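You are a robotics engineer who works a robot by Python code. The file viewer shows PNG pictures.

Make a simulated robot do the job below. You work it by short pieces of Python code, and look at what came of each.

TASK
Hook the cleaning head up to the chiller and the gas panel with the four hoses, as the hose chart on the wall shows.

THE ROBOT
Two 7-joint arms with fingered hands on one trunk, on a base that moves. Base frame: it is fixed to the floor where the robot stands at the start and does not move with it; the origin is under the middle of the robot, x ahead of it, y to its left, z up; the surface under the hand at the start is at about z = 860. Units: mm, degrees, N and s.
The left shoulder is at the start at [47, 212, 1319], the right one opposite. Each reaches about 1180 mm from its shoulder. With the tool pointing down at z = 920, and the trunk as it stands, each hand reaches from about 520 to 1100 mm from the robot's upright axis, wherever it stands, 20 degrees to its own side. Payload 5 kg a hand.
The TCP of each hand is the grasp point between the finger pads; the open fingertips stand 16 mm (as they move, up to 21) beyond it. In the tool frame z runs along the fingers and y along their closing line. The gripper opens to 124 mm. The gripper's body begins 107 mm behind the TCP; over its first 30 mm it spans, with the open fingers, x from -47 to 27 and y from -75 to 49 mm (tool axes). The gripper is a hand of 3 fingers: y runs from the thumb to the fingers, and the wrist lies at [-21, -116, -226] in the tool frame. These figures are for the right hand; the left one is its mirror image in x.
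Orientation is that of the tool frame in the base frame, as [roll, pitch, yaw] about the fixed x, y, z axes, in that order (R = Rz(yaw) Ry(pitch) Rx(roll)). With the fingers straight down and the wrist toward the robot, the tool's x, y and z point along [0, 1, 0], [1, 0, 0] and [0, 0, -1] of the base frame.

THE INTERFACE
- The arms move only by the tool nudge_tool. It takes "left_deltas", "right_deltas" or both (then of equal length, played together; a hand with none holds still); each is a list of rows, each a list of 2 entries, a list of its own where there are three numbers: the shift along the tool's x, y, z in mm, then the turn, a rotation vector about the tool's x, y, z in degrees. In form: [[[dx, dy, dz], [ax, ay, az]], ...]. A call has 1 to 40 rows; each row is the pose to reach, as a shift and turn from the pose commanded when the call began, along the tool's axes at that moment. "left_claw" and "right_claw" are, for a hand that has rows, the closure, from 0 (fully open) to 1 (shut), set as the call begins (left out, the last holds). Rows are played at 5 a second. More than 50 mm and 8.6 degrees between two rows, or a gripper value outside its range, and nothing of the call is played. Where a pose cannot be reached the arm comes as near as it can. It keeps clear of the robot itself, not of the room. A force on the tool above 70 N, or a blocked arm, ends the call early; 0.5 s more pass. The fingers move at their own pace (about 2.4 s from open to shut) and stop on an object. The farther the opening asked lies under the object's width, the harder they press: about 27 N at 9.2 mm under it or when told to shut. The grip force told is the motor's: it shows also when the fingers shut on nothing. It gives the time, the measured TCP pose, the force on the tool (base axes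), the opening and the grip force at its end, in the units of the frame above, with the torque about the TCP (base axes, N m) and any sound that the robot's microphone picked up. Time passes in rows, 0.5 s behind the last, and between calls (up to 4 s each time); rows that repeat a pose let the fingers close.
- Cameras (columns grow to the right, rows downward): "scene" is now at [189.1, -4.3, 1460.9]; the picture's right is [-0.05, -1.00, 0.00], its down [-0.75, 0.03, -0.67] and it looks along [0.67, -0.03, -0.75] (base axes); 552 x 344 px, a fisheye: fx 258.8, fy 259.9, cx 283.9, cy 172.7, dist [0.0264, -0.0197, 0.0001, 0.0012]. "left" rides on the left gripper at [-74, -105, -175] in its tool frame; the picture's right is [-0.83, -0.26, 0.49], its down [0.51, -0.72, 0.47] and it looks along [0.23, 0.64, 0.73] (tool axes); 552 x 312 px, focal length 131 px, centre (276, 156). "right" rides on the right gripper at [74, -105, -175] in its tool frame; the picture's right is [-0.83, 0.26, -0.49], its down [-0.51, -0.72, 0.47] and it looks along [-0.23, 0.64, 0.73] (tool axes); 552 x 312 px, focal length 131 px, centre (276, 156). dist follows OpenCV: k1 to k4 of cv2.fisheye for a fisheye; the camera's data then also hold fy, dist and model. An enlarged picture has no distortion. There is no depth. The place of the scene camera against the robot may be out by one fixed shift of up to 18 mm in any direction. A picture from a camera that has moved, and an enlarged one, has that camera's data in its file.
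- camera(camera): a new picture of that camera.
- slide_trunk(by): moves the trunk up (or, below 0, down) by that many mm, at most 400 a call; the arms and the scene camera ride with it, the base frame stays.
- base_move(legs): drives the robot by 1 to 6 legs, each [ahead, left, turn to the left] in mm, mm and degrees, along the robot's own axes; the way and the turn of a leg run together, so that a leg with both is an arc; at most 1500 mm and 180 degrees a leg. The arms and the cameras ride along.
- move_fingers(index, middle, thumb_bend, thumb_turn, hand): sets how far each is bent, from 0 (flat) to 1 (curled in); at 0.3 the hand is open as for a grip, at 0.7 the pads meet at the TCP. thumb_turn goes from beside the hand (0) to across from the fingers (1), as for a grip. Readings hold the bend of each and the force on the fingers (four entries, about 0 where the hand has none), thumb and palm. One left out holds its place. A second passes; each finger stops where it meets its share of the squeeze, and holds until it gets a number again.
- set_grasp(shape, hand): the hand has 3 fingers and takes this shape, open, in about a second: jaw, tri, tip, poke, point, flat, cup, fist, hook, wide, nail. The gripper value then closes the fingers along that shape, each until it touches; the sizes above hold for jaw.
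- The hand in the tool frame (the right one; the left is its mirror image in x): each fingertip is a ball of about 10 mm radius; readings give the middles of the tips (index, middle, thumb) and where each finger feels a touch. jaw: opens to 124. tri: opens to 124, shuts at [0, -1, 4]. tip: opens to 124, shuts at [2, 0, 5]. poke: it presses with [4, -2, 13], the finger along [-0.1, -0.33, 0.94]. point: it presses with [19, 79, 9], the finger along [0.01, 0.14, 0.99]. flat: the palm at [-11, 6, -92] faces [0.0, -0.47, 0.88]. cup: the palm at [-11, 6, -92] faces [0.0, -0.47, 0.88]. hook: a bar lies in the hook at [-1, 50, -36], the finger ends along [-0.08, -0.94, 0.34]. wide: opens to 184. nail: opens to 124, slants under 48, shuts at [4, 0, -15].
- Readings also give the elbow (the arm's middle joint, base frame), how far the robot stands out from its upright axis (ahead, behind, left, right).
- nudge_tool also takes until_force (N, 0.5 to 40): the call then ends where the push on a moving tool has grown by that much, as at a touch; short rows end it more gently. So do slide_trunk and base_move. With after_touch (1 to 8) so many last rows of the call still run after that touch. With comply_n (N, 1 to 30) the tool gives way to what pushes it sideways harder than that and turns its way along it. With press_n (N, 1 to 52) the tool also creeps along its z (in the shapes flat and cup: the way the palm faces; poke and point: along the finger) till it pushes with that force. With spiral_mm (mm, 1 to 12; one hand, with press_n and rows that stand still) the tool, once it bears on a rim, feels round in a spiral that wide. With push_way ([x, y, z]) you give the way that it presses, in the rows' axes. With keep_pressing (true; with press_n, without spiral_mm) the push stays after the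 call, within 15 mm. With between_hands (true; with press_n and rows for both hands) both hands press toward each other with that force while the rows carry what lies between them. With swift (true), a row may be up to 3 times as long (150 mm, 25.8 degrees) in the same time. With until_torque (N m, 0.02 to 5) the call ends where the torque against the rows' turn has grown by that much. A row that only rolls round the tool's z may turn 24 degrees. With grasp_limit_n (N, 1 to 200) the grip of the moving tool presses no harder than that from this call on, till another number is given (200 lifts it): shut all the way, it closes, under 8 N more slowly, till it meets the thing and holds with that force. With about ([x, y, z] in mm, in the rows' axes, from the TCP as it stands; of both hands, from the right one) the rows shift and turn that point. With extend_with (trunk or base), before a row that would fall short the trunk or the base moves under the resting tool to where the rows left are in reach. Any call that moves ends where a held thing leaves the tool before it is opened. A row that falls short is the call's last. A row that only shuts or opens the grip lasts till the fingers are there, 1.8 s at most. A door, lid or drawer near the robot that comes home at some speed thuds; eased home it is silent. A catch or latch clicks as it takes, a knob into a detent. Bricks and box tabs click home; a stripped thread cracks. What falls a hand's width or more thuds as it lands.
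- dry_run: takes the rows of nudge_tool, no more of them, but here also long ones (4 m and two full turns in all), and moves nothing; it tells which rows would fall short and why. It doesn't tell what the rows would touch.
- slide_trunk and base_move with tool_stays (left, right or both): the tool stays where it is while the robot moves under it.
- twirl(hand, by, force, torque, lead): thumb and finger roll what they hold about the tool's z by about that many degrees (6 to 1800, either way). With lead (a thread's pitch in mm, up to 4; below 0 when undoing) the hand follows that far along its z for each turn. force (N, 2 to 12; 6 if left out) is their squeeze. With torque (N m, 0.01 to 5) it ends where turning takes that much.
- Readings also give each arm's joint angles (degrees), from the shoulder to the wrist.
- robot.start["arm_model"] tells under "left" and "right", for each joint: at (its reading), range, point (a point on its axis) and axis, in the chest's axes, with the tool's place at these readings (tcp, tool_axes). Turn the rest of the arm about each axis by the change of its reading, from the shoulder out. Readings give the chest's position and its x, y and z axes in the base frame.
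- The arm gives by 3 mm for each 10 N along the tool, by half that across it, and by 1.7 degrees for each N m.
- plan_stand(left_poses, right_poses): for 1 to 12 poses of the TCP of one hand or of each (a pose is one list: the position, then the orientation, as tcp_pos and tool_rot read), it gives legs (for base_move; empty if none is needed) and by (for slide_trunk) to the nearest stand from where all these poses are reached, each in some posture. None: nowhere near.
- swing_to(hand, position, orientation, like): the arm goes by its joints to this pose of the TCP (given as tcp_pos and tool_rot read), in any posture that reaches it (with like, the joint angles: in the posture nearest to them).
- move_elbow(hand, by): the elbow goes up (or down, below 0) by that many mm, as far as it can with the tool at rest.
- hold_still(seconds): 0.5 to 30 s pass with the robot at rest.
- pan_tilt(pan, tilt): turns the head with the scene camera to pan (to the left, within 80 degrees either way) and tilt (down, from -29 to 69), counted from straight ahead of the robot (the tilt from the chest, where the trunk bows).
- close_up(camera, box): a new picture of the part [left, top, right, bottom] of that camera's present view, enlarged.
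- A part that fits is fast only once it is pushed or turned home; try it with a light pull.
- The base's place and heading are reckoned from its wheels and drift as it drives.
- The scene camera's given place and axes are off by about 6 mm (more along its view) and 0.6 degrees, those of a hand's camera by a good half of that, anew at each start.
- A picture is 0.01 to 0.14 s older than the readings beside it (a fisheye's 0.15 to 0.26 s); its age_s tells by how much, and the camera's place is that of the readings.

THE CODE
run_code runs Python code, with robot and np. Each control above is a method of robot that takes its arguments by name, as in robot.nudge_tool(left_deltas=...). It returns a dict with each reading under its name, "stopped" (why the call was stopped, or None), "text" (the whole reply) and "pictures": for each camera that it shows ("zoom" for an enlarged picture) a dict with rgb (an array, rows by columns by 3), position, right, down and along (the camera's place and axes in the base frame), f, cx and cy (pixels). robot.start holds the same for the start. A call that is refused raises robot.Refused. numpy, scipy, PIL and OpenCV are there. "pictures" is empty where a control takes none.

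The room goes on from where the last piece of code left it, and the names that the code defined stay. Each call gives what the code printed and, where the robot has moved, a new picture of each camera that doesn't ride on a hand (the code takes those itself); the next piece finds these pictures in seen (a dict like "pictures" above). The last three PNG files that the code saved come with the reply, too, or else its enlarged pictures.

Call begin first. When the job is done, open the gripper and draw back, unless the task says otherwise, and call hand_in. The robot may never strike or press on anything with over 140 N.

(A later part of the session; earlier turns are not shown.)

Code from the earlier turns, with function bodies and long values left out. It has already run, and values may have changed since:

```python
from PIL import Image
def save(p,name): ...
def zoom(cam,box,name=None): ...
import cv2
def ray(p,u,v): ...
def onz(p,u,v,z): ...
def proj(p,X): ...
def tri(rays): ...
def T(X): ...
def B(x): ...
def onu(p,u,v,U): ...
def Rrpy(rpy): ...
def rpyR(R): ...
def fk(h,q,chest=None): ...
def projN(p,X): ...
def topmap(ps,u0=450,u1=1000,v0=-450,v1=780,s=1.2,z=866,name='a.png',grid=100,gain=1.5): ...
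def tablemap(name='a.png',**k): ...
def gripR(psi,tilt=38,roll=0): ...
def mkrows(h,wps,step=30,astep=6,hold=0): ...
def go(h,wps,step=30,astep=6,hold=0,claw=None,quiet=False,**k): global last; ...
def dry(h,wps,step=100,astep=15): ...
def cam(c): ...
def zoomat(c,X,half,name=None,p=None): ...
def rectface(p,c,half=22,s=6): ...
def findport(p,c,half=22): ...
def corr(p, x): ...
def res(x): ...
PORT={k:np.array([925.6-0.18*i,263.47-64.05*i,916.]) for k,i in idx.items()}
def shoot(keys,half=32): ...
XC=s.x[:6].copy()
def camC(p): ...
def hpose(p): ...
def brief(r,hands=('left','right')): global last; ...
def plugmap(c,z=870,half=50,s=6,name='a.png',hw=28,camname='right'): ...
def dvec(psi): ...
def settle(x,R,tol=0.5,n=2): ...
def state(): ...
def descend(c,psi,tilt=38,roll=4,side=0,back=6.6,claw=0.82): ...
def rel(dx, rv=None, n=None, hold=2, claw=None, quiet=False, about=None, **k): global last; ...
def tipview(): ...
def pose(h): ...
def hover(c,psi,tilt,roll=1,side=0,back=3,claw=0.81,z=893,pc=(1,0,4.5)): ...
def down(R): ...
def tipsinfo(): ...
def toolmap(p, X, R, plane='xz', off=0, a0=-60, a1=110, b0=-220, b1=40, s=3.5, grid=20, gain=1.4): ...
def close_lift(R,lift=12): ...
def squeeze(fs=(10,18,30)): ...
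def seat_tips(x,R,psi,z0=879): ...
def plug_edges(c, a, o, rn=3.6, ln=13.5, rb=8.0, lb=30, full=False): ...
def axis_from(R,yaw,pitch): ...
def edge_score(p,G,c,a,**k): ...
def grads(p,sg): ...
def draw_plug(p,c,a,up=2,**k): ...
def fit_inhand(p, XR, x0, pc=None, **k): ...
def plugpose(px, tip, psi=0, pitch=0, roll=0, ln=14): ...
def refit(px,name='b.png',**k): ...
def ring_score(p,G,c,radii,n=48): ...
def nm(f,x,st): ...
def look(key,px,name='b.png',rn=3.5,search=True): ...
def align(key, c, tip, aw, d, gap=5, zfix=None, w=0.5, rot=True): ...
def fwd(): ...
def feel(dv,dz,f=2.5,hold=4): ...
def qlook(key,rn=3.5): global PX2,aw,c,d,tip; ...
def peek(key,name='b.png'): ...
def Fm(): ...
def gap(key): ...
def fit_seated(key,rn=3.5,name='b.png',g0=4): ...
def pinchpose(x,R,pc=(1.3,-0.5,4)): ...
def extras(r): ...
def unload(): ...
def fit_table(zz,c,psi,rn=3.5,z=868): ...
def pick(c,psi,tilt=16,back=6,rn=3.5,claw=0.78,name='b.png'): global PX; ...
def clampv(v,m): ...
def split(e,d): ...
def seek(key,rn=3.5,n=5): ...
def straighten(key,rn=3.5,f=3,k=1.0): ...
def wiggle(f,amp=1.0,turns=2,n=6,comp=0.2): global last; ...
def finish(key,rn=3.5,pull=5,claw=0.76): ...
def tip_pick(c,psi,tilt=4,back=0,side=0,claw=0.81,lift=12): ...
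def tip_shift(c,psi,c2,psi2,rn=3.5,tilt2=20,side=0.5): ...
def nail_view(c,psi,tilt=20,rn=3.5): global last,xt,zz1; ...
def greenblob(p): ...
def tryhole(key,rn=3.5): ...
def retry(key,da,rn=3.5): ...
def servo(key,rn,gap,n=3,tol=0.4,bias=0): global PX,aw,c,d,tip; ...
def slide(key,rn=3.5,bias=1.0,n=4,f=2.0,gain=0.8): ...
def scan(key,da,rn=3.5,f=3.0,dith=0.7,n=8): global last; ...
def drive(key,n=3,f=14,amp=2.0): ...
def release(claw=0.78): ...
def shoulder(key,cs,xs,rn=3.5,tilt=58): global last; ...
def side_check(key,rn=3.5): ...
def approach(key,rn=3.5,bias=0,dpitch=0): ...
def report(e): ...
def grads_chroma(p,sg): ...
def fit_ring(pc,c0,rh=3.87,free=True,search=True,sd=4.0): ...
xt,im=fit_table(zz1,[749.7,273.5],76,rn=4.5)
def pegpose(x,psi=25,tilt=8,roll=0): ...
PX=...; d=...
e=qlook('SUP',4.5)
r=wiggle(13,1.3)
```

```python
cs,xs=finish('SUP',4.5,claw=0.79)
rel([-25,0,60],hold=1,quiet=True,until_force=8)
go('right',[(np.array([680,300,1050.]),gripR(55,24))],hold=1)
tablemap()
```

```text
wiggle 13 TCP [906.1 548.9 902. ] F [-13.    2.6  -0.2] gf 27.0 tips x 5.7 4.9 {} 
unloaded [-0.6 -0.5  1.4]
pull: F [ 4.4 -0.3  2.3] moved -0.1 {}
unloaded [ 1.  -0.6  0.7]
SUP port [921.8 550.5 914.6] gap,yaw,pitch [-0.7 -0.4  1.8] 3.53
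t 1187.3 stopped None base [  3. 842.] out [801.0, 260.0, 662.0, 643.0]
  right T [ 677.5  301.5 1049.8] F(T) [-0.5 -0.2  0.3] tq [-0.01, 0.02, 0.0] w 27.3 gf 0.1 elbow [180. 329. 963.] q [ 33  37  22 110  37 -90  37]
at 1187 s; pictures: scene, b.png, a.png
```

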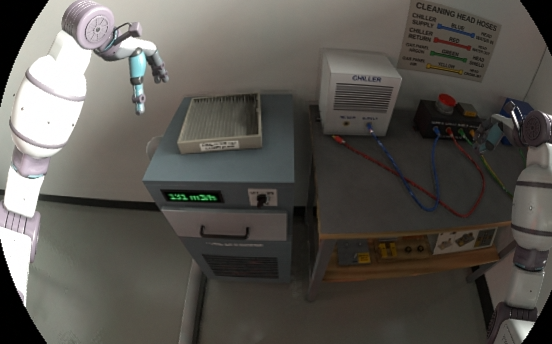

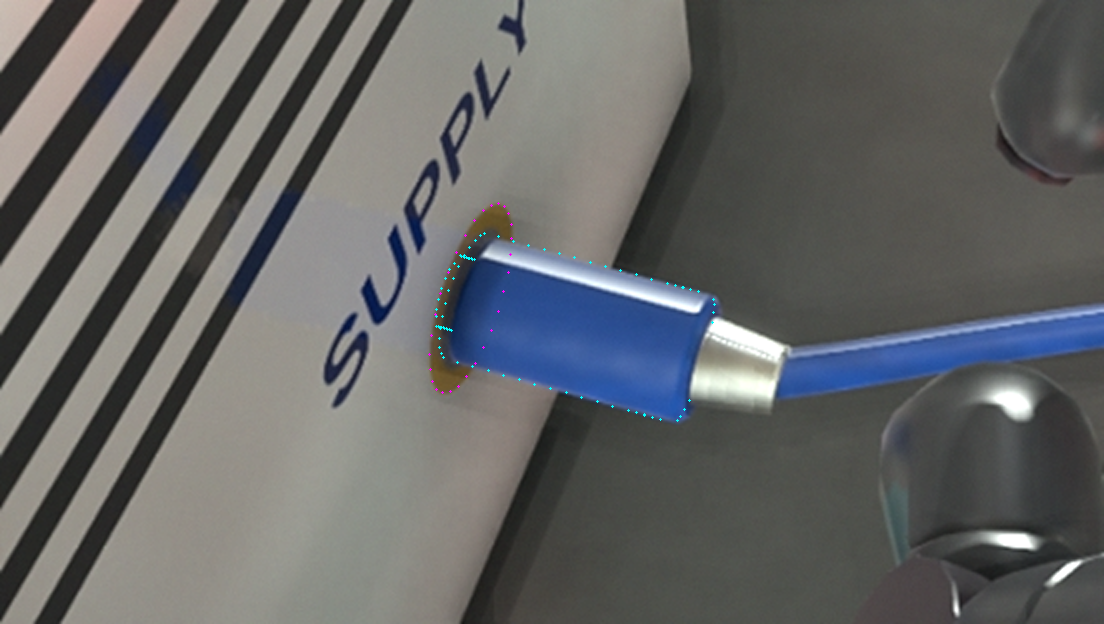

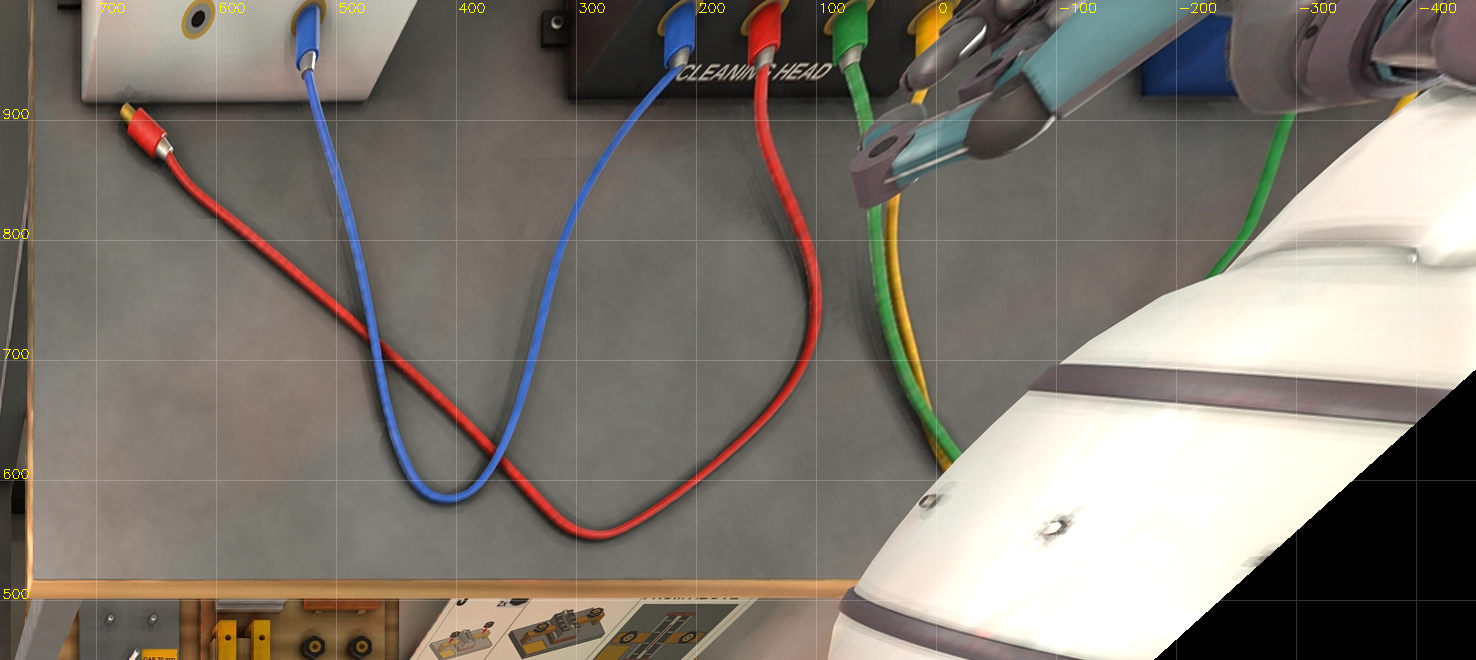

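```python
r=robot.base_move(legs=[[0,75,0]]); last=r; brief(r,('right',))
last=robot.set_grasp(shape='point',hand='right')
dry('right',[pegpose([825,557,990],30,10,4),pegpose([825,557,874],30,10,4),pegpose([750,620,874],30,10,4)])
r=go('right',[pegpose([815,550,990],30,10,4)],hold=3)
tp=np.array(last['right_fingertips'][0]); print(tp)
r=go('right',[pegpose([825,557,935],30,10,4)],hold=2,until_force=5); state()
p=cam('right')
zz=zoomat('right',[820,580,880],50,None,p); im=cv2.resize(np.clip(zz['rgb']*1.4,0,255).astype(np.uint8),None,fx=2,fy=2,interpolation=cv2.INTER_CUBIC)
for z in range(860,921,10):
    a,b=proj(zz,B([825,557,z])); cv2.circle(im,(int(a*2+1),int(b*2+1)),3,(255,0,255),-1)
Image.fromarray(im).save('b.png')
```

```text
t 1189.1 stopped None base [  8. 918.] out [801.0, 260.0, 662.0, 643.0]
  right T [ 679.   378.5 1050.5] F(T) [ 0.3  1.  -0.3] tq [0.0, 0.03, -0.01] w 27.3 gf 0.1 elbow [182. 410. 965.] q [ 33  37  22 110  37 -90  37]
every row is in reach
right fingertips at the last pose, as now bent (base frame): [[917.0, 322.0, 875.0], [859.0, 400.0, 939.0], [910.0, 360.0, 908.0]]
t 1193.5 stopped None base [  8. 918.] out [821.0, 260.0, 661.0, 464.0]
  right T [760.9 606.1 992.6] F(T) [ 0.2  0.6 -0.2] tq [0.01, 0.02, 0.02] w 0.0 gf 0.0 elbow [324. 540. 956.] q [  51   22  -12  106   -1 -112   68]
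[20.  78.2  0.6]
t 1196.3 stopped None base [  8. 918.] out [827.0, 260.0, 661.0, 452.0]
  right T [767.5 614.9 936.5] F(T) [ 0.3  0.2 -0.2] tq [-0.01, 0.02, 0.02] w 0.0 gf 0.0 elbow [303. 551. 937.] q [  47   20  -13  103   -3 -107   70]
TCP [767.1 614.8 936.3] tips [array([823.4, 557. , 933.7]), array([ 743.7,  605.1, 1003.5]), array([801.6, 589.4, 970.1])] ff [0.2, 0.0, 0.1, 0.0, 0.0, 0.1] touch None
at 1196 s; pictures: scene, b.png
```

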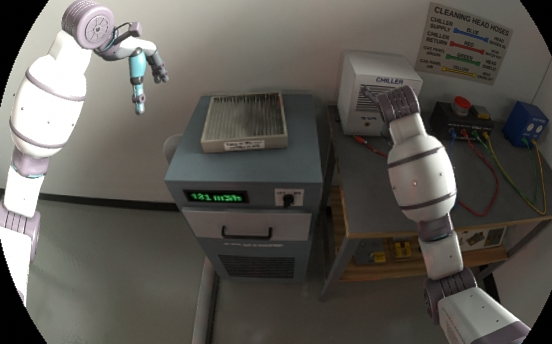

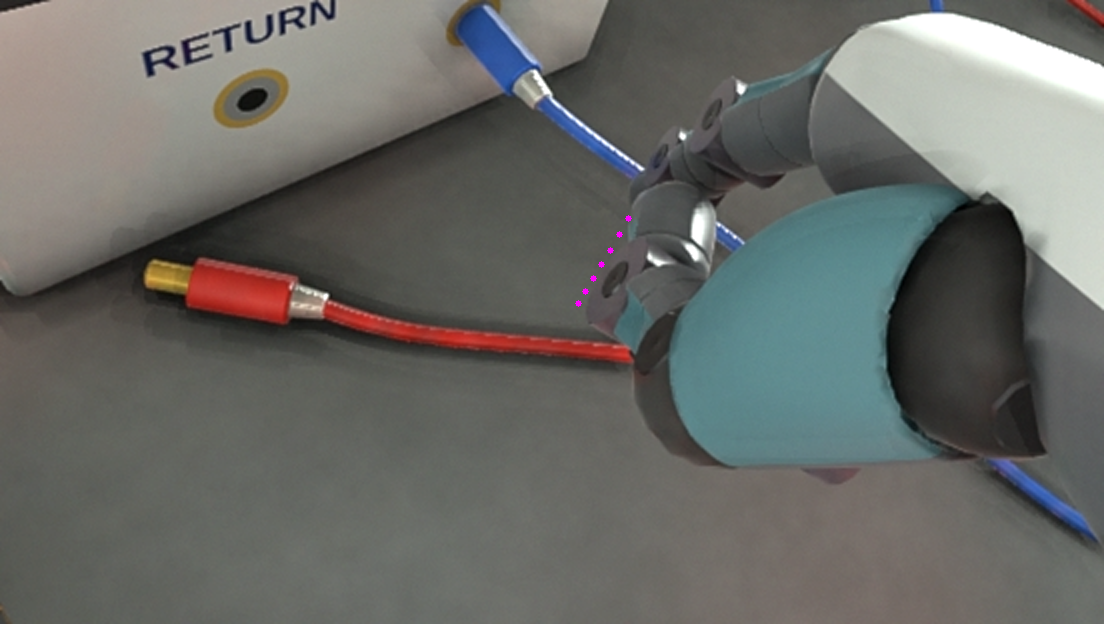

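```python
last=robot.move_elbow(hand='right',by=40)
r=go('right',[pegpose([825,557,886],30,10,4),pegpose([820,560,873.5],30,10,4)],step=10,hold=2,until_force=3); state()
if not r['stopped']:
    r=go('right',[pegpose([745,612,873.5],30,10,4)],step=10,hold=2,until_force=4); state()
m,zz=plugmap([820,640],z=866,half=110,s=3.2,hw=60)
```

```text
t 1200.6 stopped None base [  8. 918.] out [825.0, 260.0, 661.0, 525.0]
  right T [765.6 616.6 876.6] F(T) [-0.3  0.2 -0.3] tq [-0.03, 0.0, 0.02] w 0.0 gf 0.0 elbow [291. 487. 960.] q [  47   29  -25  100    6 -100   83]
TCP [765.6 617.6 876.5] tips [array([822. , 559.9, 873.9]), array([742.2, 607.8, 943.8]), array([800. , 592.2, 910.4])] ff [0.0, 0.0, 0.0, 0.0, 0.1, 0.1] touch None
t 1204.9 stopped None base [  8. 918.] out [801.0, 260.0, 661.0, 514.0]
  right T [688.6 671.4 873.9] F(T) [-0.5 -0.3  0.1] tq [0.0, -0.01, -0.04] w 0.0 gf 0.1 elbow [251. 496. 934.] q [  41   28  -26  112    2 -108   88]
TCP [688.8 671.4 874.3] tips [array([743.4, 613. , 871.6]), array([665.3, 661.8, 941.5]), array([723. , 645.6, 908.1])] ff [0.1, 0.0, 0.1, 0.0, 0.0, 0.1] touch None
at 1205 s; pictures: scene, a.png
```

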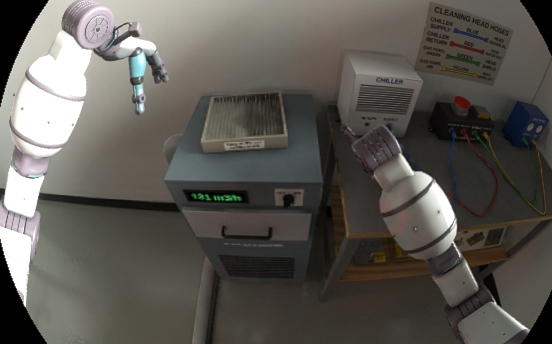

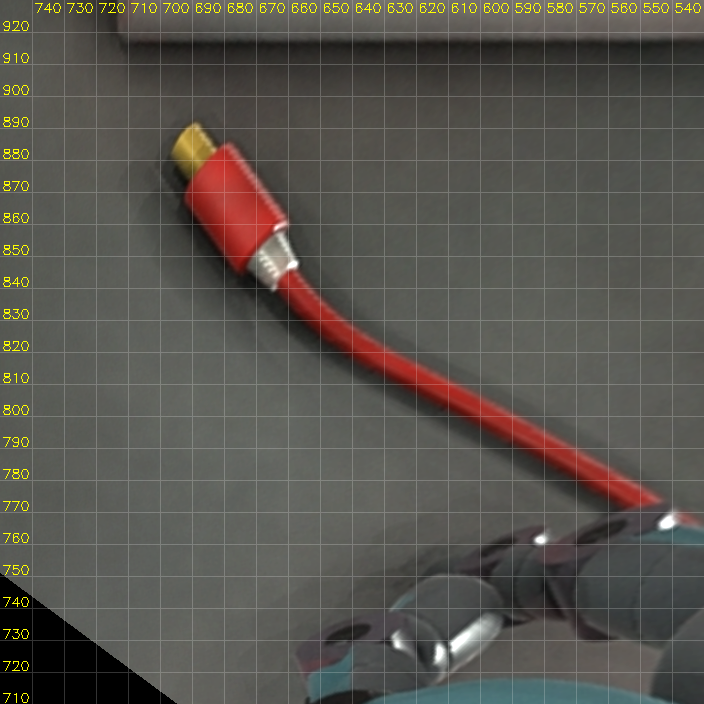

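```python
r=go('right',[pegpose([745,612,900],30,10,4),pegpose([750,560,980],30,14,2)],step=15,hold=0,until_force=5)
last=robot.set_grasp(shape='nail',hand='right')
go('right',[(np.array([790,620,960.]),gripR(32,20))],hold=6,claw=0.78,grasp_limit_n=200)
p=cam('right'); s=cam('scene')
im=cv2.resize(np.clip(p['rgb']*1.3,0,255).astype(np.uint8),None,fx=2,fy=2,interpolation=cv2.INTER_CUBIC); Image.fromarray(im).save('r.png')
zs=zoomat('scene',[750,800,930],90,None,s); Image.fromarray(cv2.resize(np.clip(zs['rgb']*1.4,0,255).astype(np.uint8),None,fx=2,fy=2,interpolation=cv2.INTER_CUBIC)).save('b.png')
pr=p; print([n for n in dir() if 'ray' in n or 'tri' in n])
```

```text
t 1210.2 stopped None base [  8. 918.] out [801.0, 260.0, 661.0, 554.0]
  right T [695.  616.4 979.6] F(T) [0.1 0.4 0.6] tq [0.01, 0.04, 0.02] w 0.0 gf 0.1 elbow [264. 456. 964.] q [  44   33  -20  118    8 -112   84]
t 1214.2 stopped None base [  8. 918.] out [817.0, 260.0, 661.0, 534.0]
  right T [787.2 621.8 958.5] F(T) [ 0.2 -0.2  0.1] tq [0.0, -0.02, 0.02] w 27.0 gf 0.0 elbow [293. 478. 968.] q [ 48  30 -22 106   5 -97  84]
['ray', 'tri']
at 1214 s; pictures: scene, r.png, b.png
```

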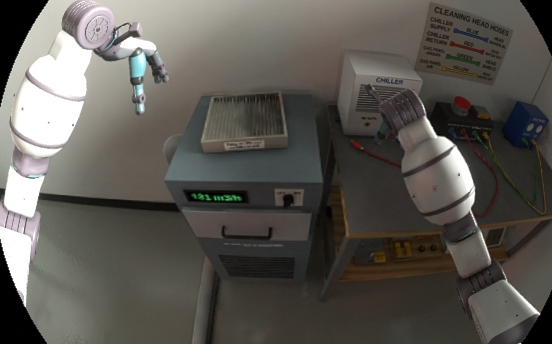

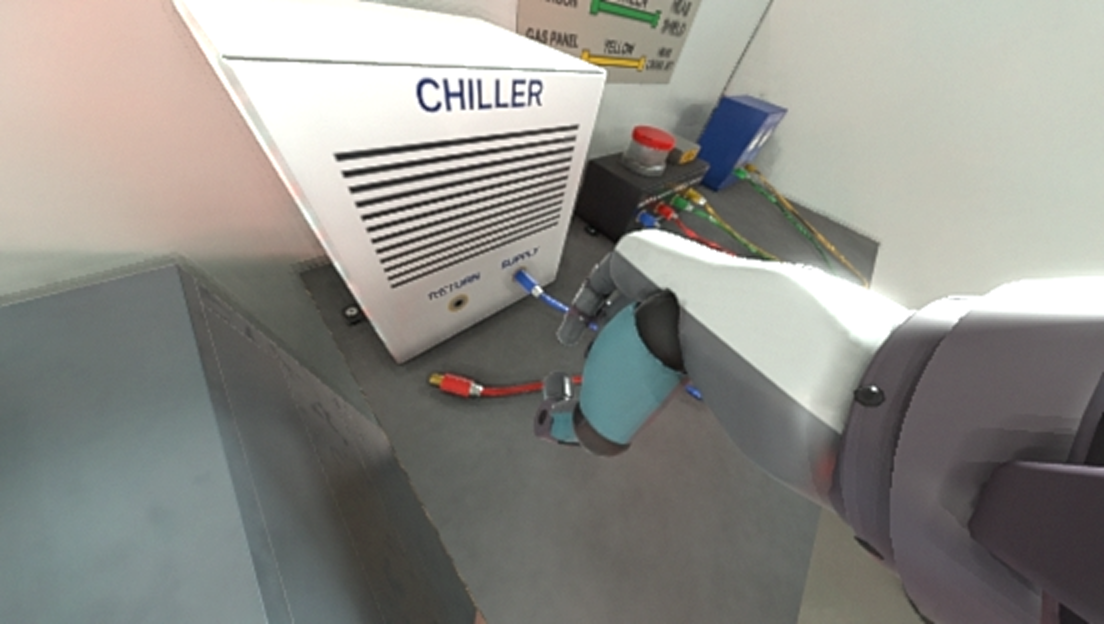

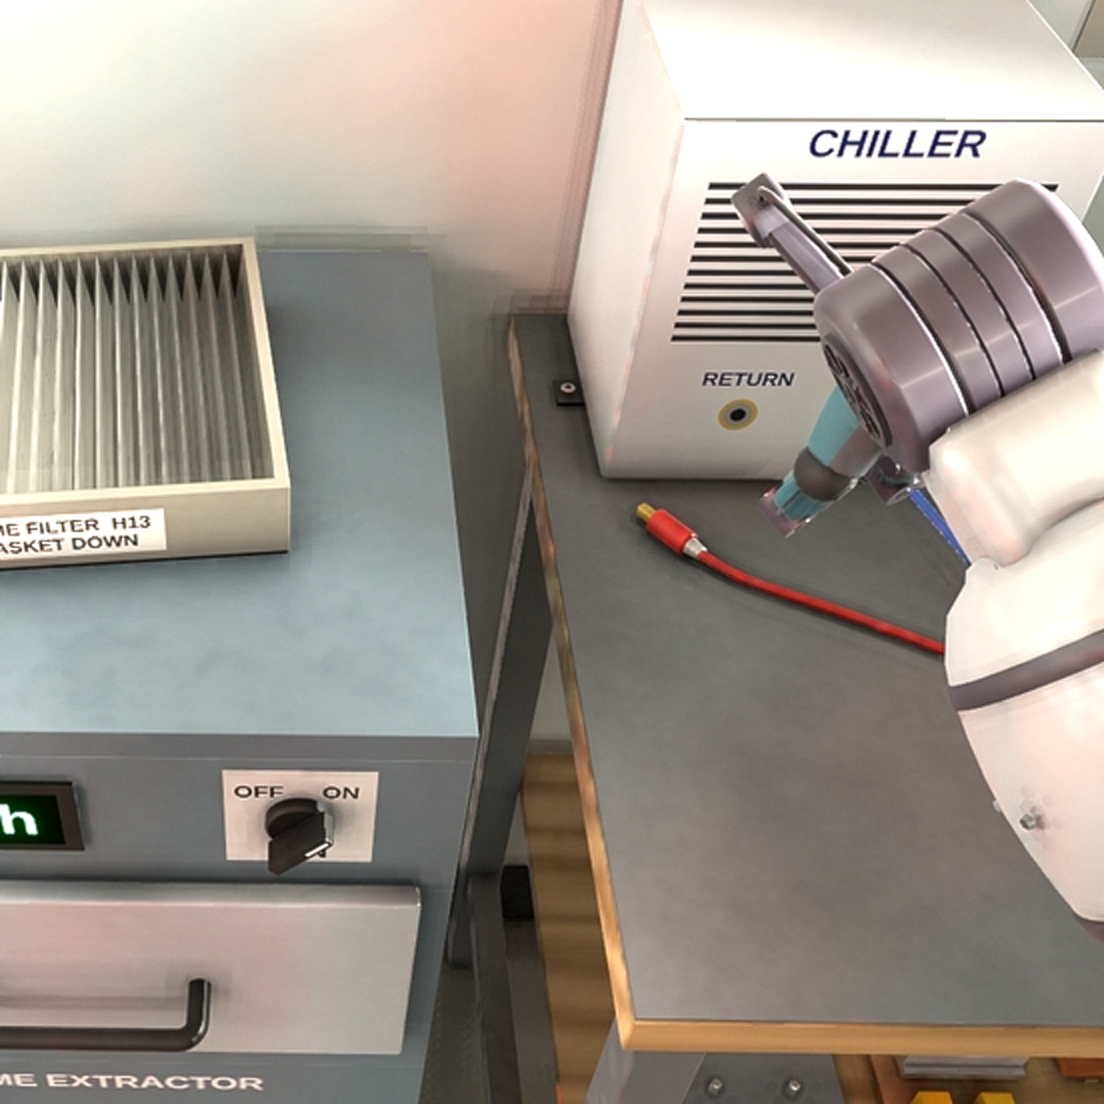

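```python
def ray2(p,u,v):
    d=np.array(p['along'])+np.array(p['right'])*(u-p['cx'])/p['f']+np.array(p['down'])*(v-p['cy'])/p['f']; return np.array(p['position']),d/np.linalg.norm(d)
A=np.zeros((3,3));b=np.zeros(3)
for o,dd in (ray2(pr,177/2,264/2),ray2(zs,427/2,252/2)):
    M=np.eye(3)-np.outer(dd,dd); A+=M; b+=M@o
print('extractor top back right corner',T(np.linalg.solve(A,b)).round())
nail_view(np.array([865,675.]),35,tilt=20,rn=4.5); print(xt)
p=cam('right')
for k in ('RET',):
    zz=corr(zoomat('right',PORT[k],18,None,p),XC); cc,dd=fit_ring(zz,PORT[k],4.87); print(k,cc.round(1))
```

```text
extractor top back right corner [1099.  822.  922.]
t 1216.5 stopped None base [  8. 918.] out [861.0, 260.0, 661.0, 497.0]
  right T [830.1 649.2 900.8] F(T) [ 0.1 -0.1 -0.3] tq [0.04, -0.06, 0.01] w 26.9 gf 0.1 elbow [308. 512. 960.] q [ 49  26 -25  96   1 -90  85]
on table [860.8 676.3  35.1] 5.23
[860.82 676.35  35.06]
RET [921.6 633.9 913.8]
at 1217 s; pictures: scene, a.png
```

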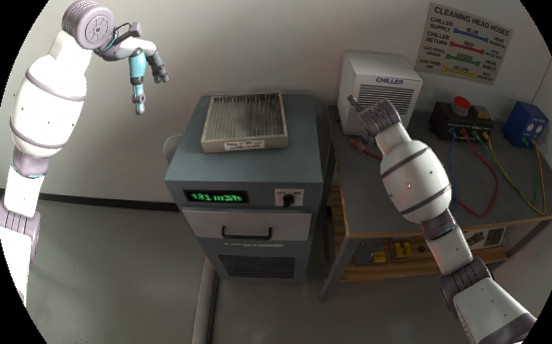

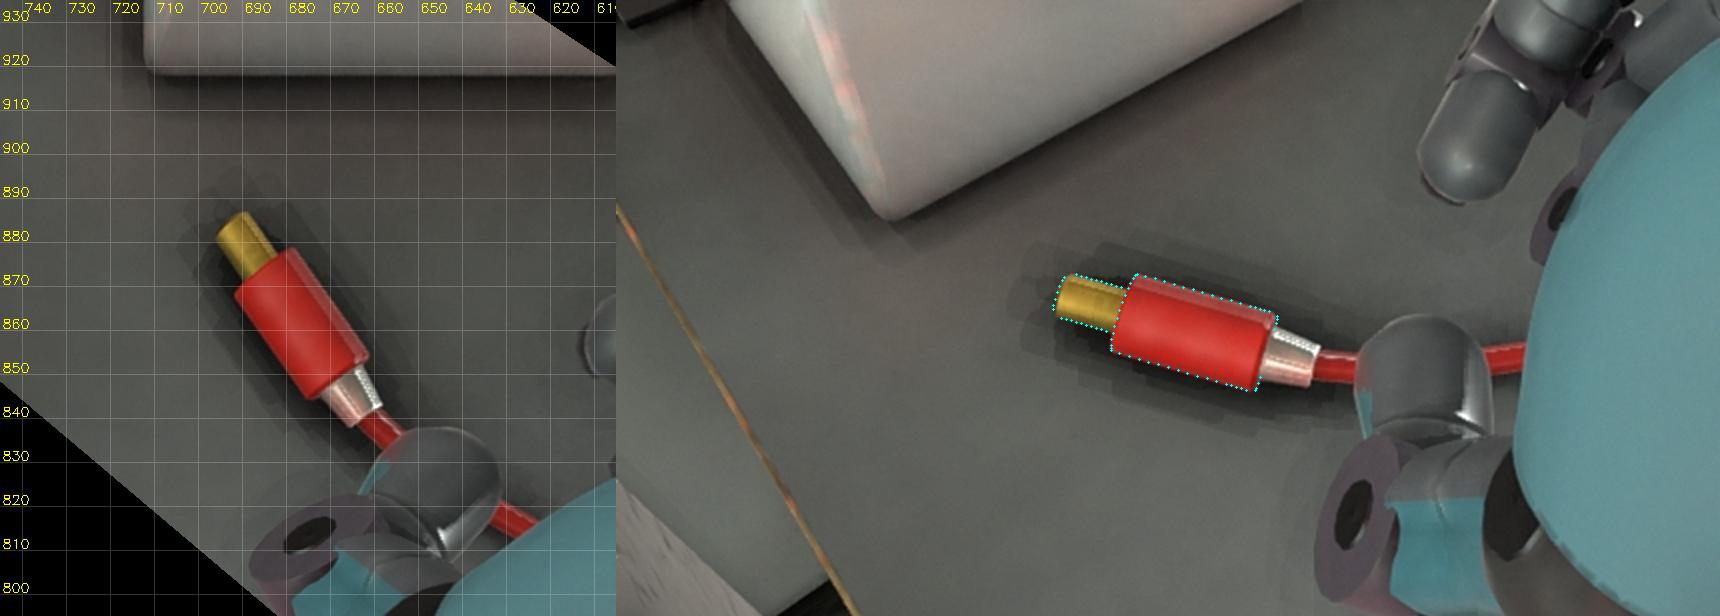

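```python
PORT['RET']=np.array([922.,634.,914.5])
pick(xt[:2],xt[2],tilt=20,back=6.5,rn=4.5,name='a.png')
PX0=PX.copy()
if last.get('right_touch') and last['right_gripper_force']>8 and 20<PX[0]<28:
    wps=[plugpose(PX,[882,675,898],24),plugpose(PX,[884,650,914],8),plugpose(PX,[891,634,916],0)]
    r=go('right',wps,step=14,astep=5,hold=3); tipsinfo()
    PX,c,tip,aw,d=look('RET',PX,rn=4.5)
    print('cam',T(cam('right')['position']).round())
```

```text
at [856.  673.1 875. ] err [-0.8 -0.5  0. ]
  seat [857.3 673.4 855.3] [1.5, 0.0, 0.1, 0.1, 1.7, 0.0] [[-2.6, 16.4, -6.0], None, [-2.1, -16.0, -5.7]]
   tips [  6.2  12.9 -13.7] [  3.3 -19.4 -17.1] dist 32.6 w 9.9 ff [4.2, 0.0, 0.0, 0.1, 6.1, 0.0] touch [[2.7, 8.4, -11.8], None, [0.4, -9.5, -10.4]]
12 12.0   tips [  6.6  12.1 -14.8] [  4.3 -18.8 -16.8] dist 31.0 w 9.5 ff [9.7, 0.1, 0.0, 0.0, 12.8, 0.0] touch [[5.0, 4.1, -13.5], None, [3.3, -10.4, -13.0]]
30 27.1   tips [  5.7  11.  -14.3] [  3.1 -17.  -16.6] dist 28.2 w 7.7 ff [22.7, 0.0, 0.1, 0.0, 25.8, 0.0] touch [[5.0, 5.1, -13.4], None, [3.7, -10.6, -12.7]]
12.1   tips [  6.2  11.9 -13.6] [  3.1 -17.6 -16. ] dist 29.8 w 6.8 ff [12.2, 0.0, 0.0, 0.0, 11.9, 0.0] touch [[4.1, 5.0, -12.8], None, [3.4, -9.9, -14.2]]
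in hand [23.1 -4.1 -3.2 -4.8 25.7] 4.23
t 1229.2 stopped None base [  8. 918.] out [864.0, 260.0, 661.0, 400.0]
  right T [859.1 631.  903.6] F(T) [ 0.2  0.4 -0.2] tq [0.02, 0.0, -0.01] w 6.8 gf 12.4 elbow [356. 607. 959.] q [  54   14  -23   84  -20 -104  111]
  extra {'right_touch': [[5.0, 5.3, -13.4], None, [3.4, -10.2, -14.2]]}
   tips [  6.2  11.9 -13.6] [  3.7 -18.7 -15.4] dist 30.8 w 6.8 ff [11.2, 0.1, 0.0, 0.0, 11.7, 0.1] touch [[5.0, 5.3, -13.4], None, [3.4, -10.2, -14.2]]
in hand [23.4 -2.4 -2.3 -1.8 22.4] 5.11 | port [923.  635.3 915.6] tip [893.1 632.  916.4] port-tip [29.9  3.3 -0.9] psi,pitch [-2.2  3.6] view [ 0.3  -0.48 -0.83]
cam [ 856.  737. 1093.]
at 1229 s; pictures: scene, a.png, b.png
```

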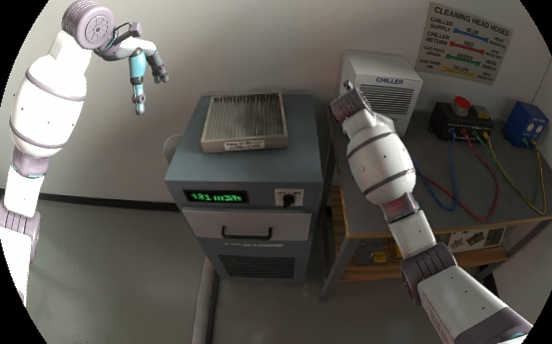

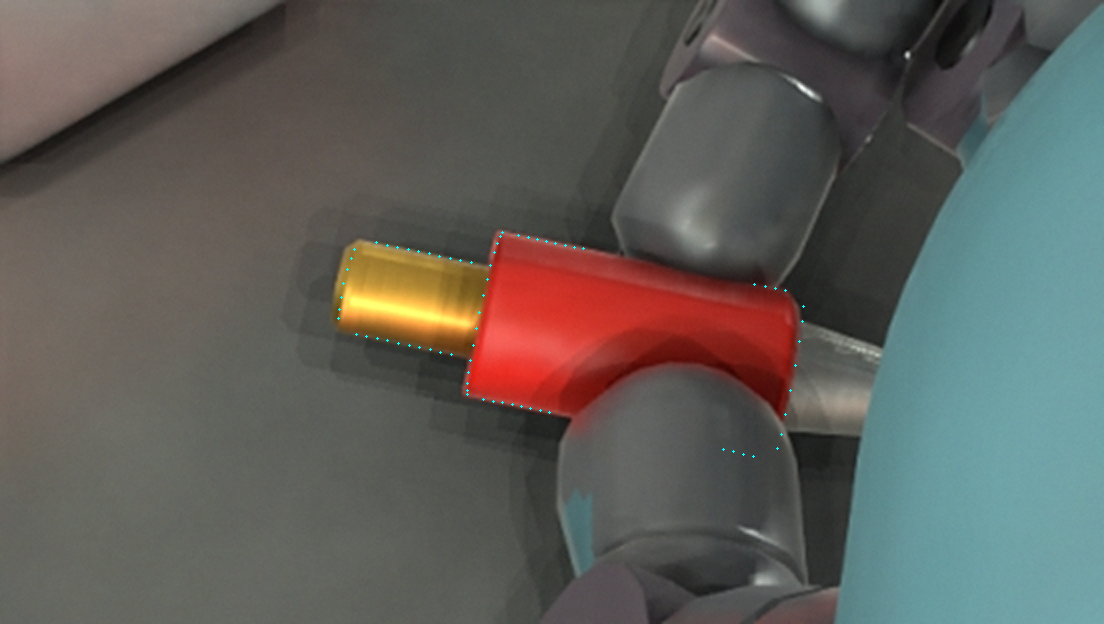

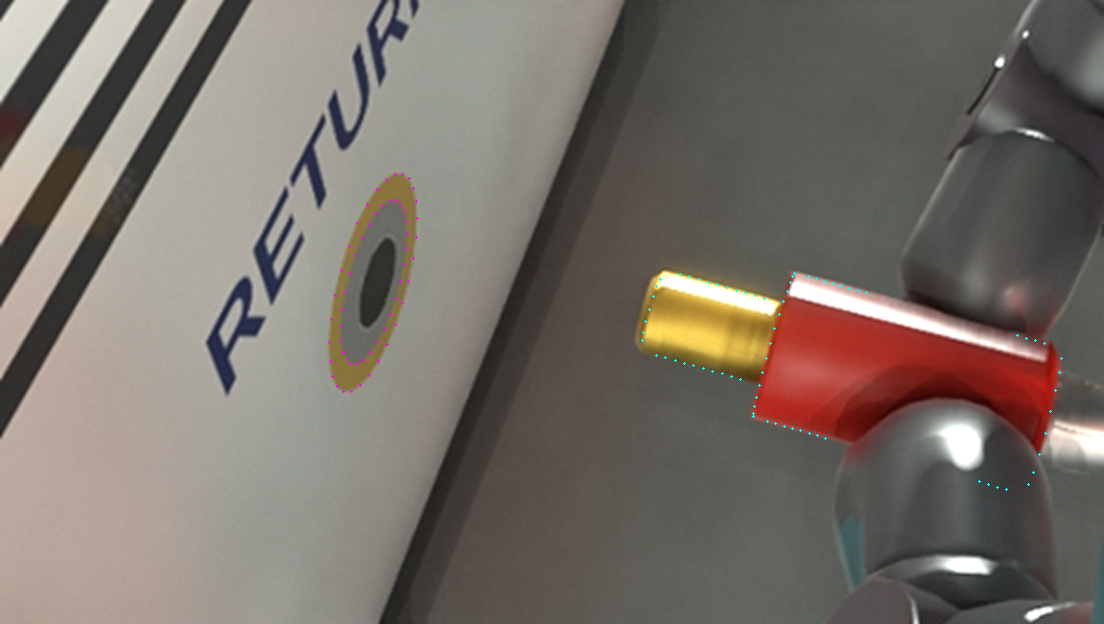

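```python
approach('RET',4.5,bias=3.0,dpitch=0.0)
tipsinfo()
e=tryhole('RET',4.5); print(e, split(e,d)[2:]); tipsinfo()
print('cam',T(cam('right')['position']).round())
if e[0]<-1.8 and last.get('right_touch'):
    wiggle(6,0.6,turns=1); e=qlook('RET',4.5); tipsinfo()
```

```text
in hand [22.4 -1.6 -0.3 -0.4 23.6] 5.03 | port [922.9 634.3 915.6] tip [914.7 632.4 909.4] port-tip [8.1 1.9 6.3] psi,pitch [-1.8 -1.4] view [ 0.16 -0.5  -0.85]
in hand [22.7 -1.9 -1.  -1.7 22.3] 5.26 | port [922.8 633.3 915.6] tip [919.4 632.5 913.1] port-tip [3.4 0.8 2.5] psi,pitch [-0.6 -0.1] view [ 0.14 -0.49 -0.86]
in hand [22.2 -1.1  0.6 -0.6 23. ] 5.03 | port [922.7 634.3 914.6] tip [920.3 632.7 911.5] port-tip [2.5 1.7 3. ] psi,pitch [-1.7 -0.7] view [ 0.14 -0.5  -0.86]
   tips [  6.2  11.9 -13.6] [  3.7 -18.7 -15.4] dist 30.8 w 6.8 ff [11.7, 0.0, 0.0, 0.0, 11.3, 0.0] touch [[4.7, 5.2, -12.6], None, [4.1, -10.3, -14.3]]
try: F [-3.3 -1.  -0.8] TCP [887.5 633.  903.5]
in hand [21.4 -0.5  2.2 -2.4 22.4] 4.76 | port [922.2 634.9 913.6] tip [922.1 632.6 908.7] port-tip [0.1 2.2 5. ] psi,pitch [-0.1 -0.1] view [ 0.13 -0.5  -0.86]
[0.1  2.24 4.98] (np.float64(0.5705388099611517), np.float64(-5.433133456431141))
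   tips [  7.2  12.  -13.9] [  3.6 -16.9 -16.5] dist 29.2 w 6.8 ff [22.3, 0.1, 0.0, 0.0, 21.7, 0.0] touch [[5.2, 6.6, -12.7], None, [5.8, -8.8, -12.6]]
cam [ 893.  738. 1092.]
at 1236 s; pictures: scene, b.png
```

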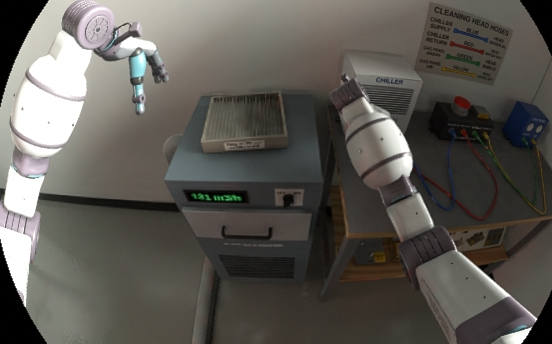

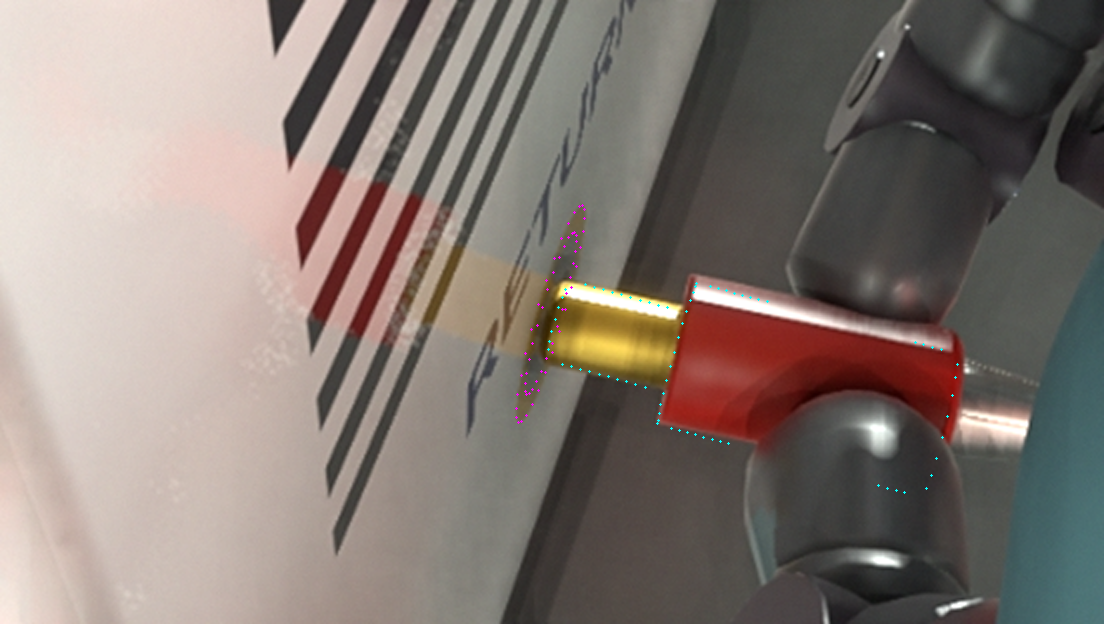

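```python
e=scan('RET',1.5,4.5); tipsinfo()
if e[0]<-1.8 and last.get('right_touch'):
    wiggle(6,0.6,turns=1); e=qlook('RET',4.5); tipsinfo()
```

```text
in hand [20.9  0.7  2.6  2.2 20.3] 4.92 | port [923.3 634.2 914.9] tip [924.1 628.9 908.8] port-tip [-0.8  5.3  6.1] psi,pitch [-4.2  1.8] view [ 0.11 -0.49 -0.86]
scan 1.5 F [-1.1 -0.3 -0.5] gf 14.8 TCP [889.9 631.2 902.4] ep -1.5 ea -7.9 ea* 3.3
   tips [  5.8  11.2 -13.6] [  3.4 -16.9 -16. ] dist 28.3 w 6.7 ff [11.9, 0.0, 0.0, 0.1, 11.7, 0.0] touch [[5.0, 4.5, -12.9], None, [4.3, -10.7, -13.6]]
at 1238 s; pictures: scene, b.png
```

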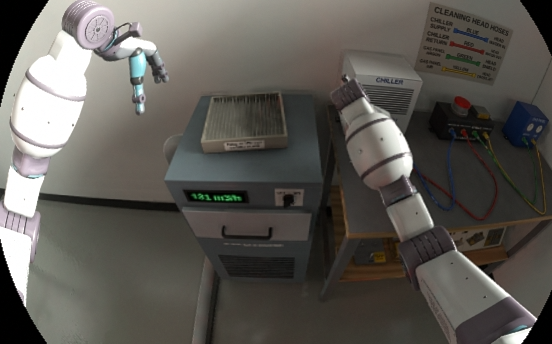

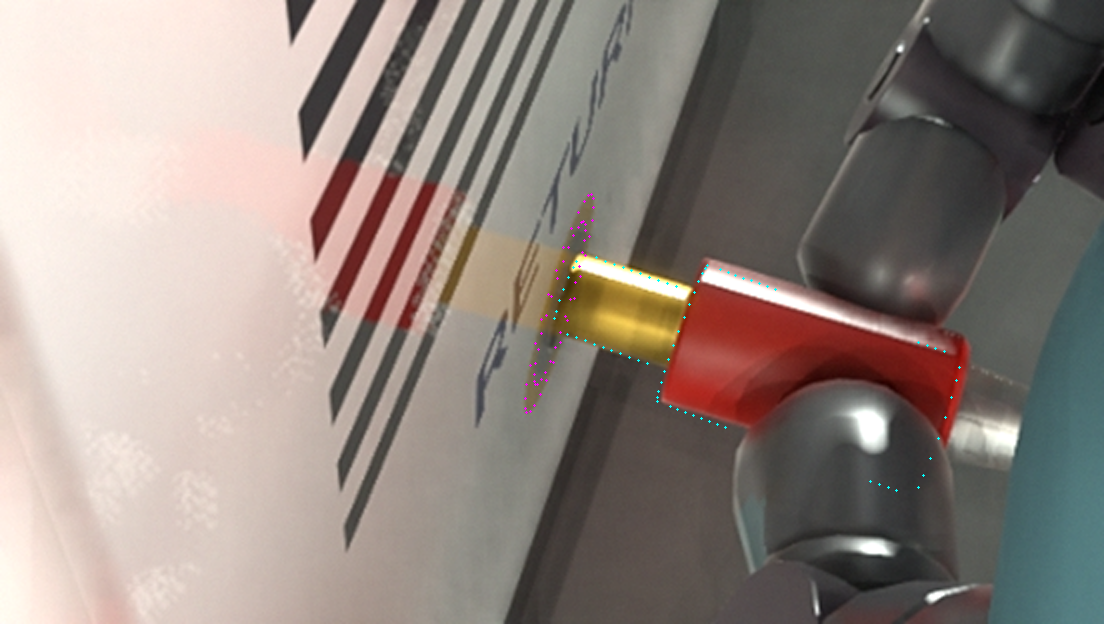

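```python
wiggle(4,0.6,turns=1); e=qlook('RET',4.5); tipsinfo(); print(e,split(e,d)[2:])
```

```text
wiggle 4 TCP [892.5 631.6 902.5] F [-2.1  0.4 -0.2] gf 26.9 tips x 6.5 4.0 {} 
in hand [18.9  1.7  4.6  4.4 32.6] 4.76 | port [923.5 634.4 914.3] tip [925.5 627.5 903.2] port-tip [-1.9  6.8 11.1] psi,pitch [ -6.  -10.4] view [ 0.1  -0.5  -0.86]
   tips [  6.5  12.3 -14. ] [  4.  -17.  -17.4] dist 29.6 w 7.6 ff [19.2, 0.0, 0.0, 0.2, 18.6, 0.0] touch [[5.4, 4.9, -13.4], None, [6.5, -9.8, -12.5]]
[-1.95  6.84 11.13] (np.float64(-0.38135054500363363), np.float64(-13.058281948279726))
at 1241 s; pictures: scene, b.png
```

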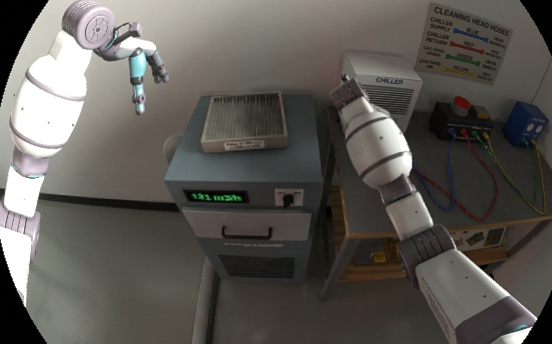

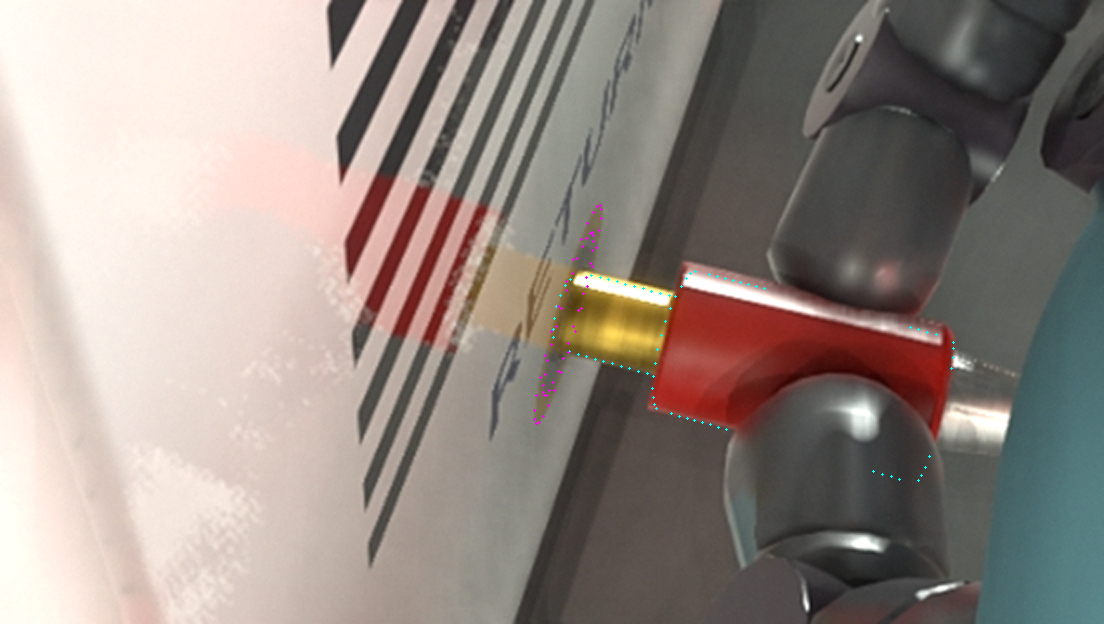

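```python
wiggle(6,0.6,turns=1); wiggle(9,0.8,turns=1)
r=rel([0,0,0],rv=[0,-3.5,0],n=3,hold=2,about=[4.5,-2,-13],press_n=6,push_way=fwd(),quiet=True); tipsinfo()
print('cam',T(cam('right')['position']).round())
r=wiggle(13,1.3)
if not extras(r) and not r['stopped']: drive('RET',1)
else: peek('RET')
print('cam',T(cam('right')['position']).round())
```

```text
wiggle 6 TCP [893.9 631.7 901. ] F [-4.5 -0.3 -0.9] gf 26.8 tips x 6.5 4.0 {} 
wiggle 9 TCP [897.2 631.  902.6] F [-7.5  0.6 -0.9] gf 26.7 tips x 6.5 4.0 {} 
   tips [  6.5  12.3 -14. ] [  4.  -17.  -17.4] dist 29.6 w 6.5 ff [24.3, 0.1, 0.1, 0.0, 24.1, 0.0] touch [[7.1, 4.6, -13.0], None, [6.2, -9.1, -13.4]]
cam [ 892.  737. 1091.]
wiggle 13 TCP [899.2 632.1 900.8] F [-12.    0.6  -0.2] gf 26.9 tips x 6.5 5.0 {} 
wiggle 14 TCP [901.8 632.3 901.5] F [-12.4   0.8  -0.1] gf 26.8 tips x 6.5 5.5 {} 
   tips [  6.5  12.3 -14. ] [  5.5 -17.3 -15.8] dist 29.7 w 7.1 ff [23.6, 0.0, 0.0, 0.0, 24.7, 0.0] touch [[7.0, 5.6, -12.0], None, [8.7, -9.1, -12.0]]
cam [ 896.  738. 1091.]
at 1254 s; pictures: scene, b.png
```

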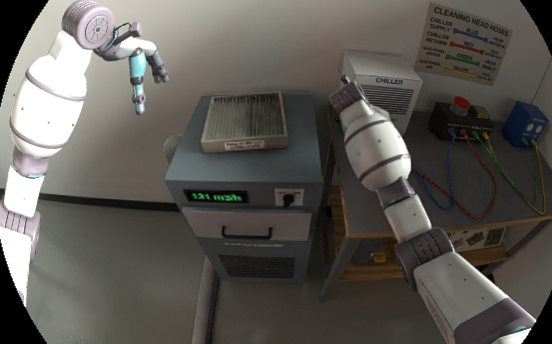

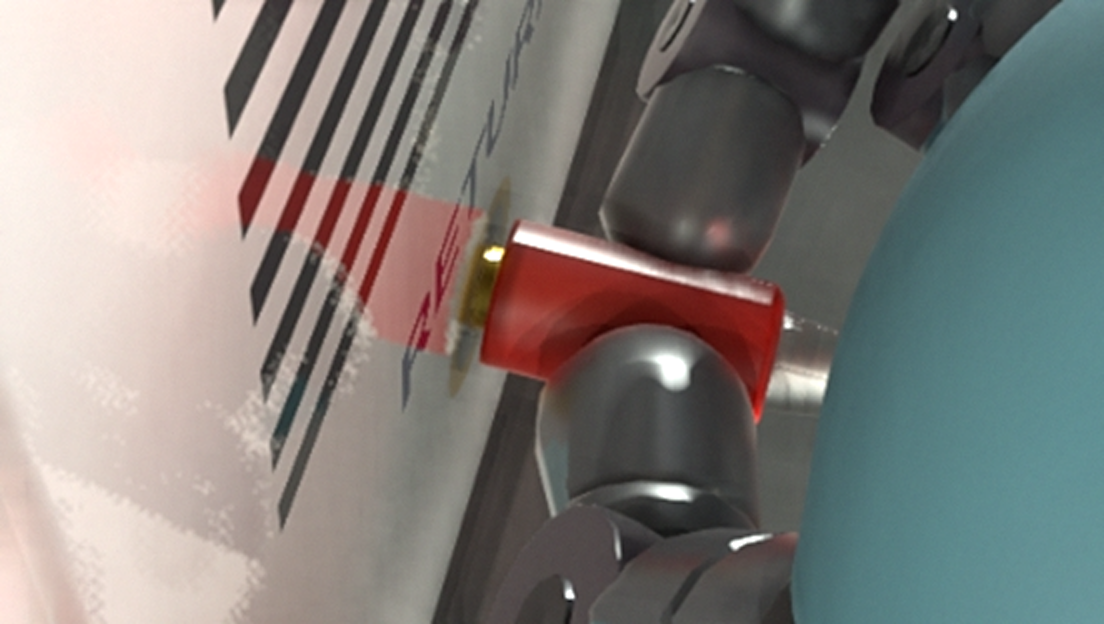

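```python
drive('RET',1,f=14,amp=2.0)
print('cam',T(cam('right')['position']).round())
```

```text
wiggle 14 TCP [904.3 632.7 901.6] F [-13.5   1.5   0.5] gf 27.3 tips x 7.2 5.5 {'heard': 'snap'} 
   tips [  7.2  12.1 -13.8] [  5.5 -16.4 -16.9] dist 28.7 w 7.2 ff [25.8, 0.1, 0.1, 0.0, 25.8, 0.0] touch [[6.0, 5.5, -11.6], None, [7.2, -9.9, -11.9]]
cam [ 898.  739. 1091.]
at 1259 s; pictures: scene, b.png
```

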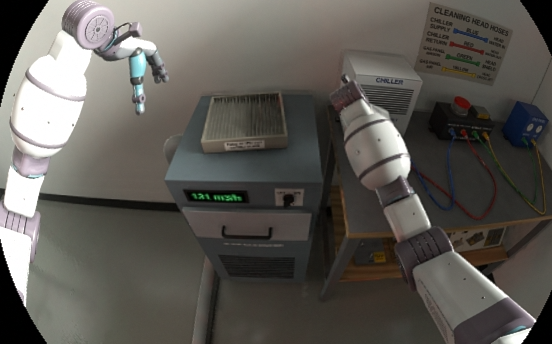

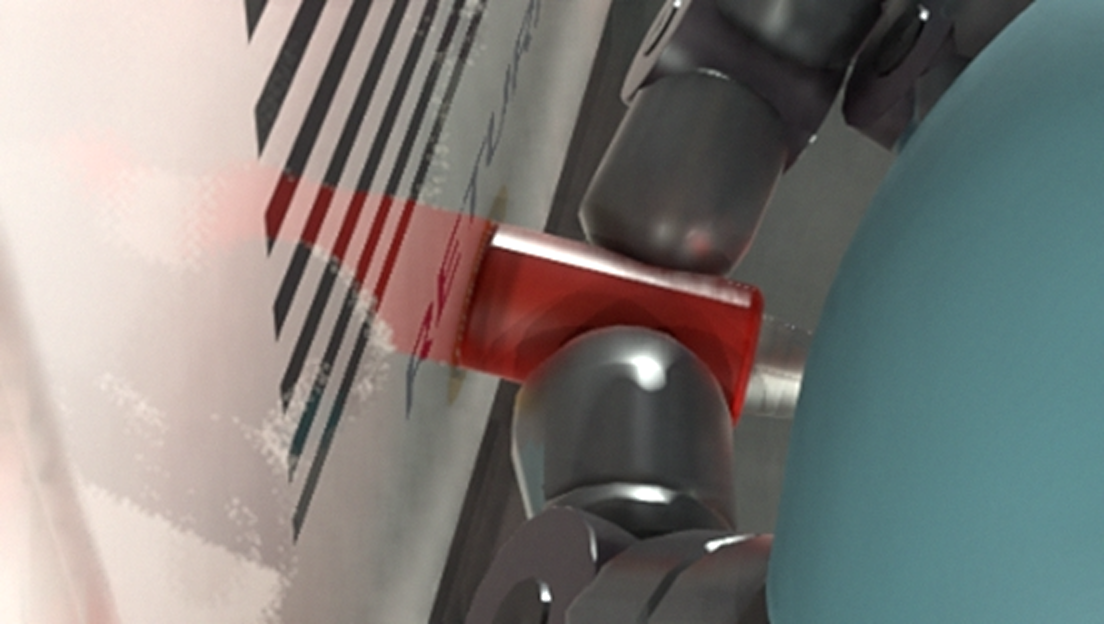

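```python
cs,xs=finish('RET',4.5,claw=0.79)
rel([-25,0,60],hold=1,quiet=True,until_force=8)
go('right',[(np.array([835,520,1000.]),gripR(10,24))],hold=2)
p=cam('right'); Image.fromarray(p['rgb']).resize((1104,624),Image.LANCZOS).save('r.png')
zz=zoomat('right',[905,592,915],40,None,p); Image.fromarray(cv2.resize(np.clip(zz['rgb']*1.3,0,255).astype(np.uint8),None,fx=2,fy=2,interpolation=cv2.INTER_CUBIC)).save('a.png')
```

```text
wiggle 13 TCP [904.4 632.8 901.8] F [-12.8   0.8   0.9] gf 26.6 tips x 7.2 5.5 {} 
unloaded [ 1.  -0.   1.4]
pull: F [4.7 0.2 0.8] moved 0.3 {}
unloaded [ 0.6 -1.1  0.6]
RET port [922.7 635.4 915. ] gap,yaw,pitch [ 1.9 -3.9 -5.4] 4.08
t 1276.6 stopped None base [  8. 918.] out [843.0, 260.0, 661.0, 496.0]
  right T [838.3 519.3 999.5] F(T) [-0.1 -0.3 -0. ] tq [-0.02, 0.0, -0.03] w 27.0 gf 0.1 elbow [336. 510. 985.] q [  54   26  -14   96   -6 -102   90]
at 1277 s; pictures: scene, b.png, r.png, a.png
```

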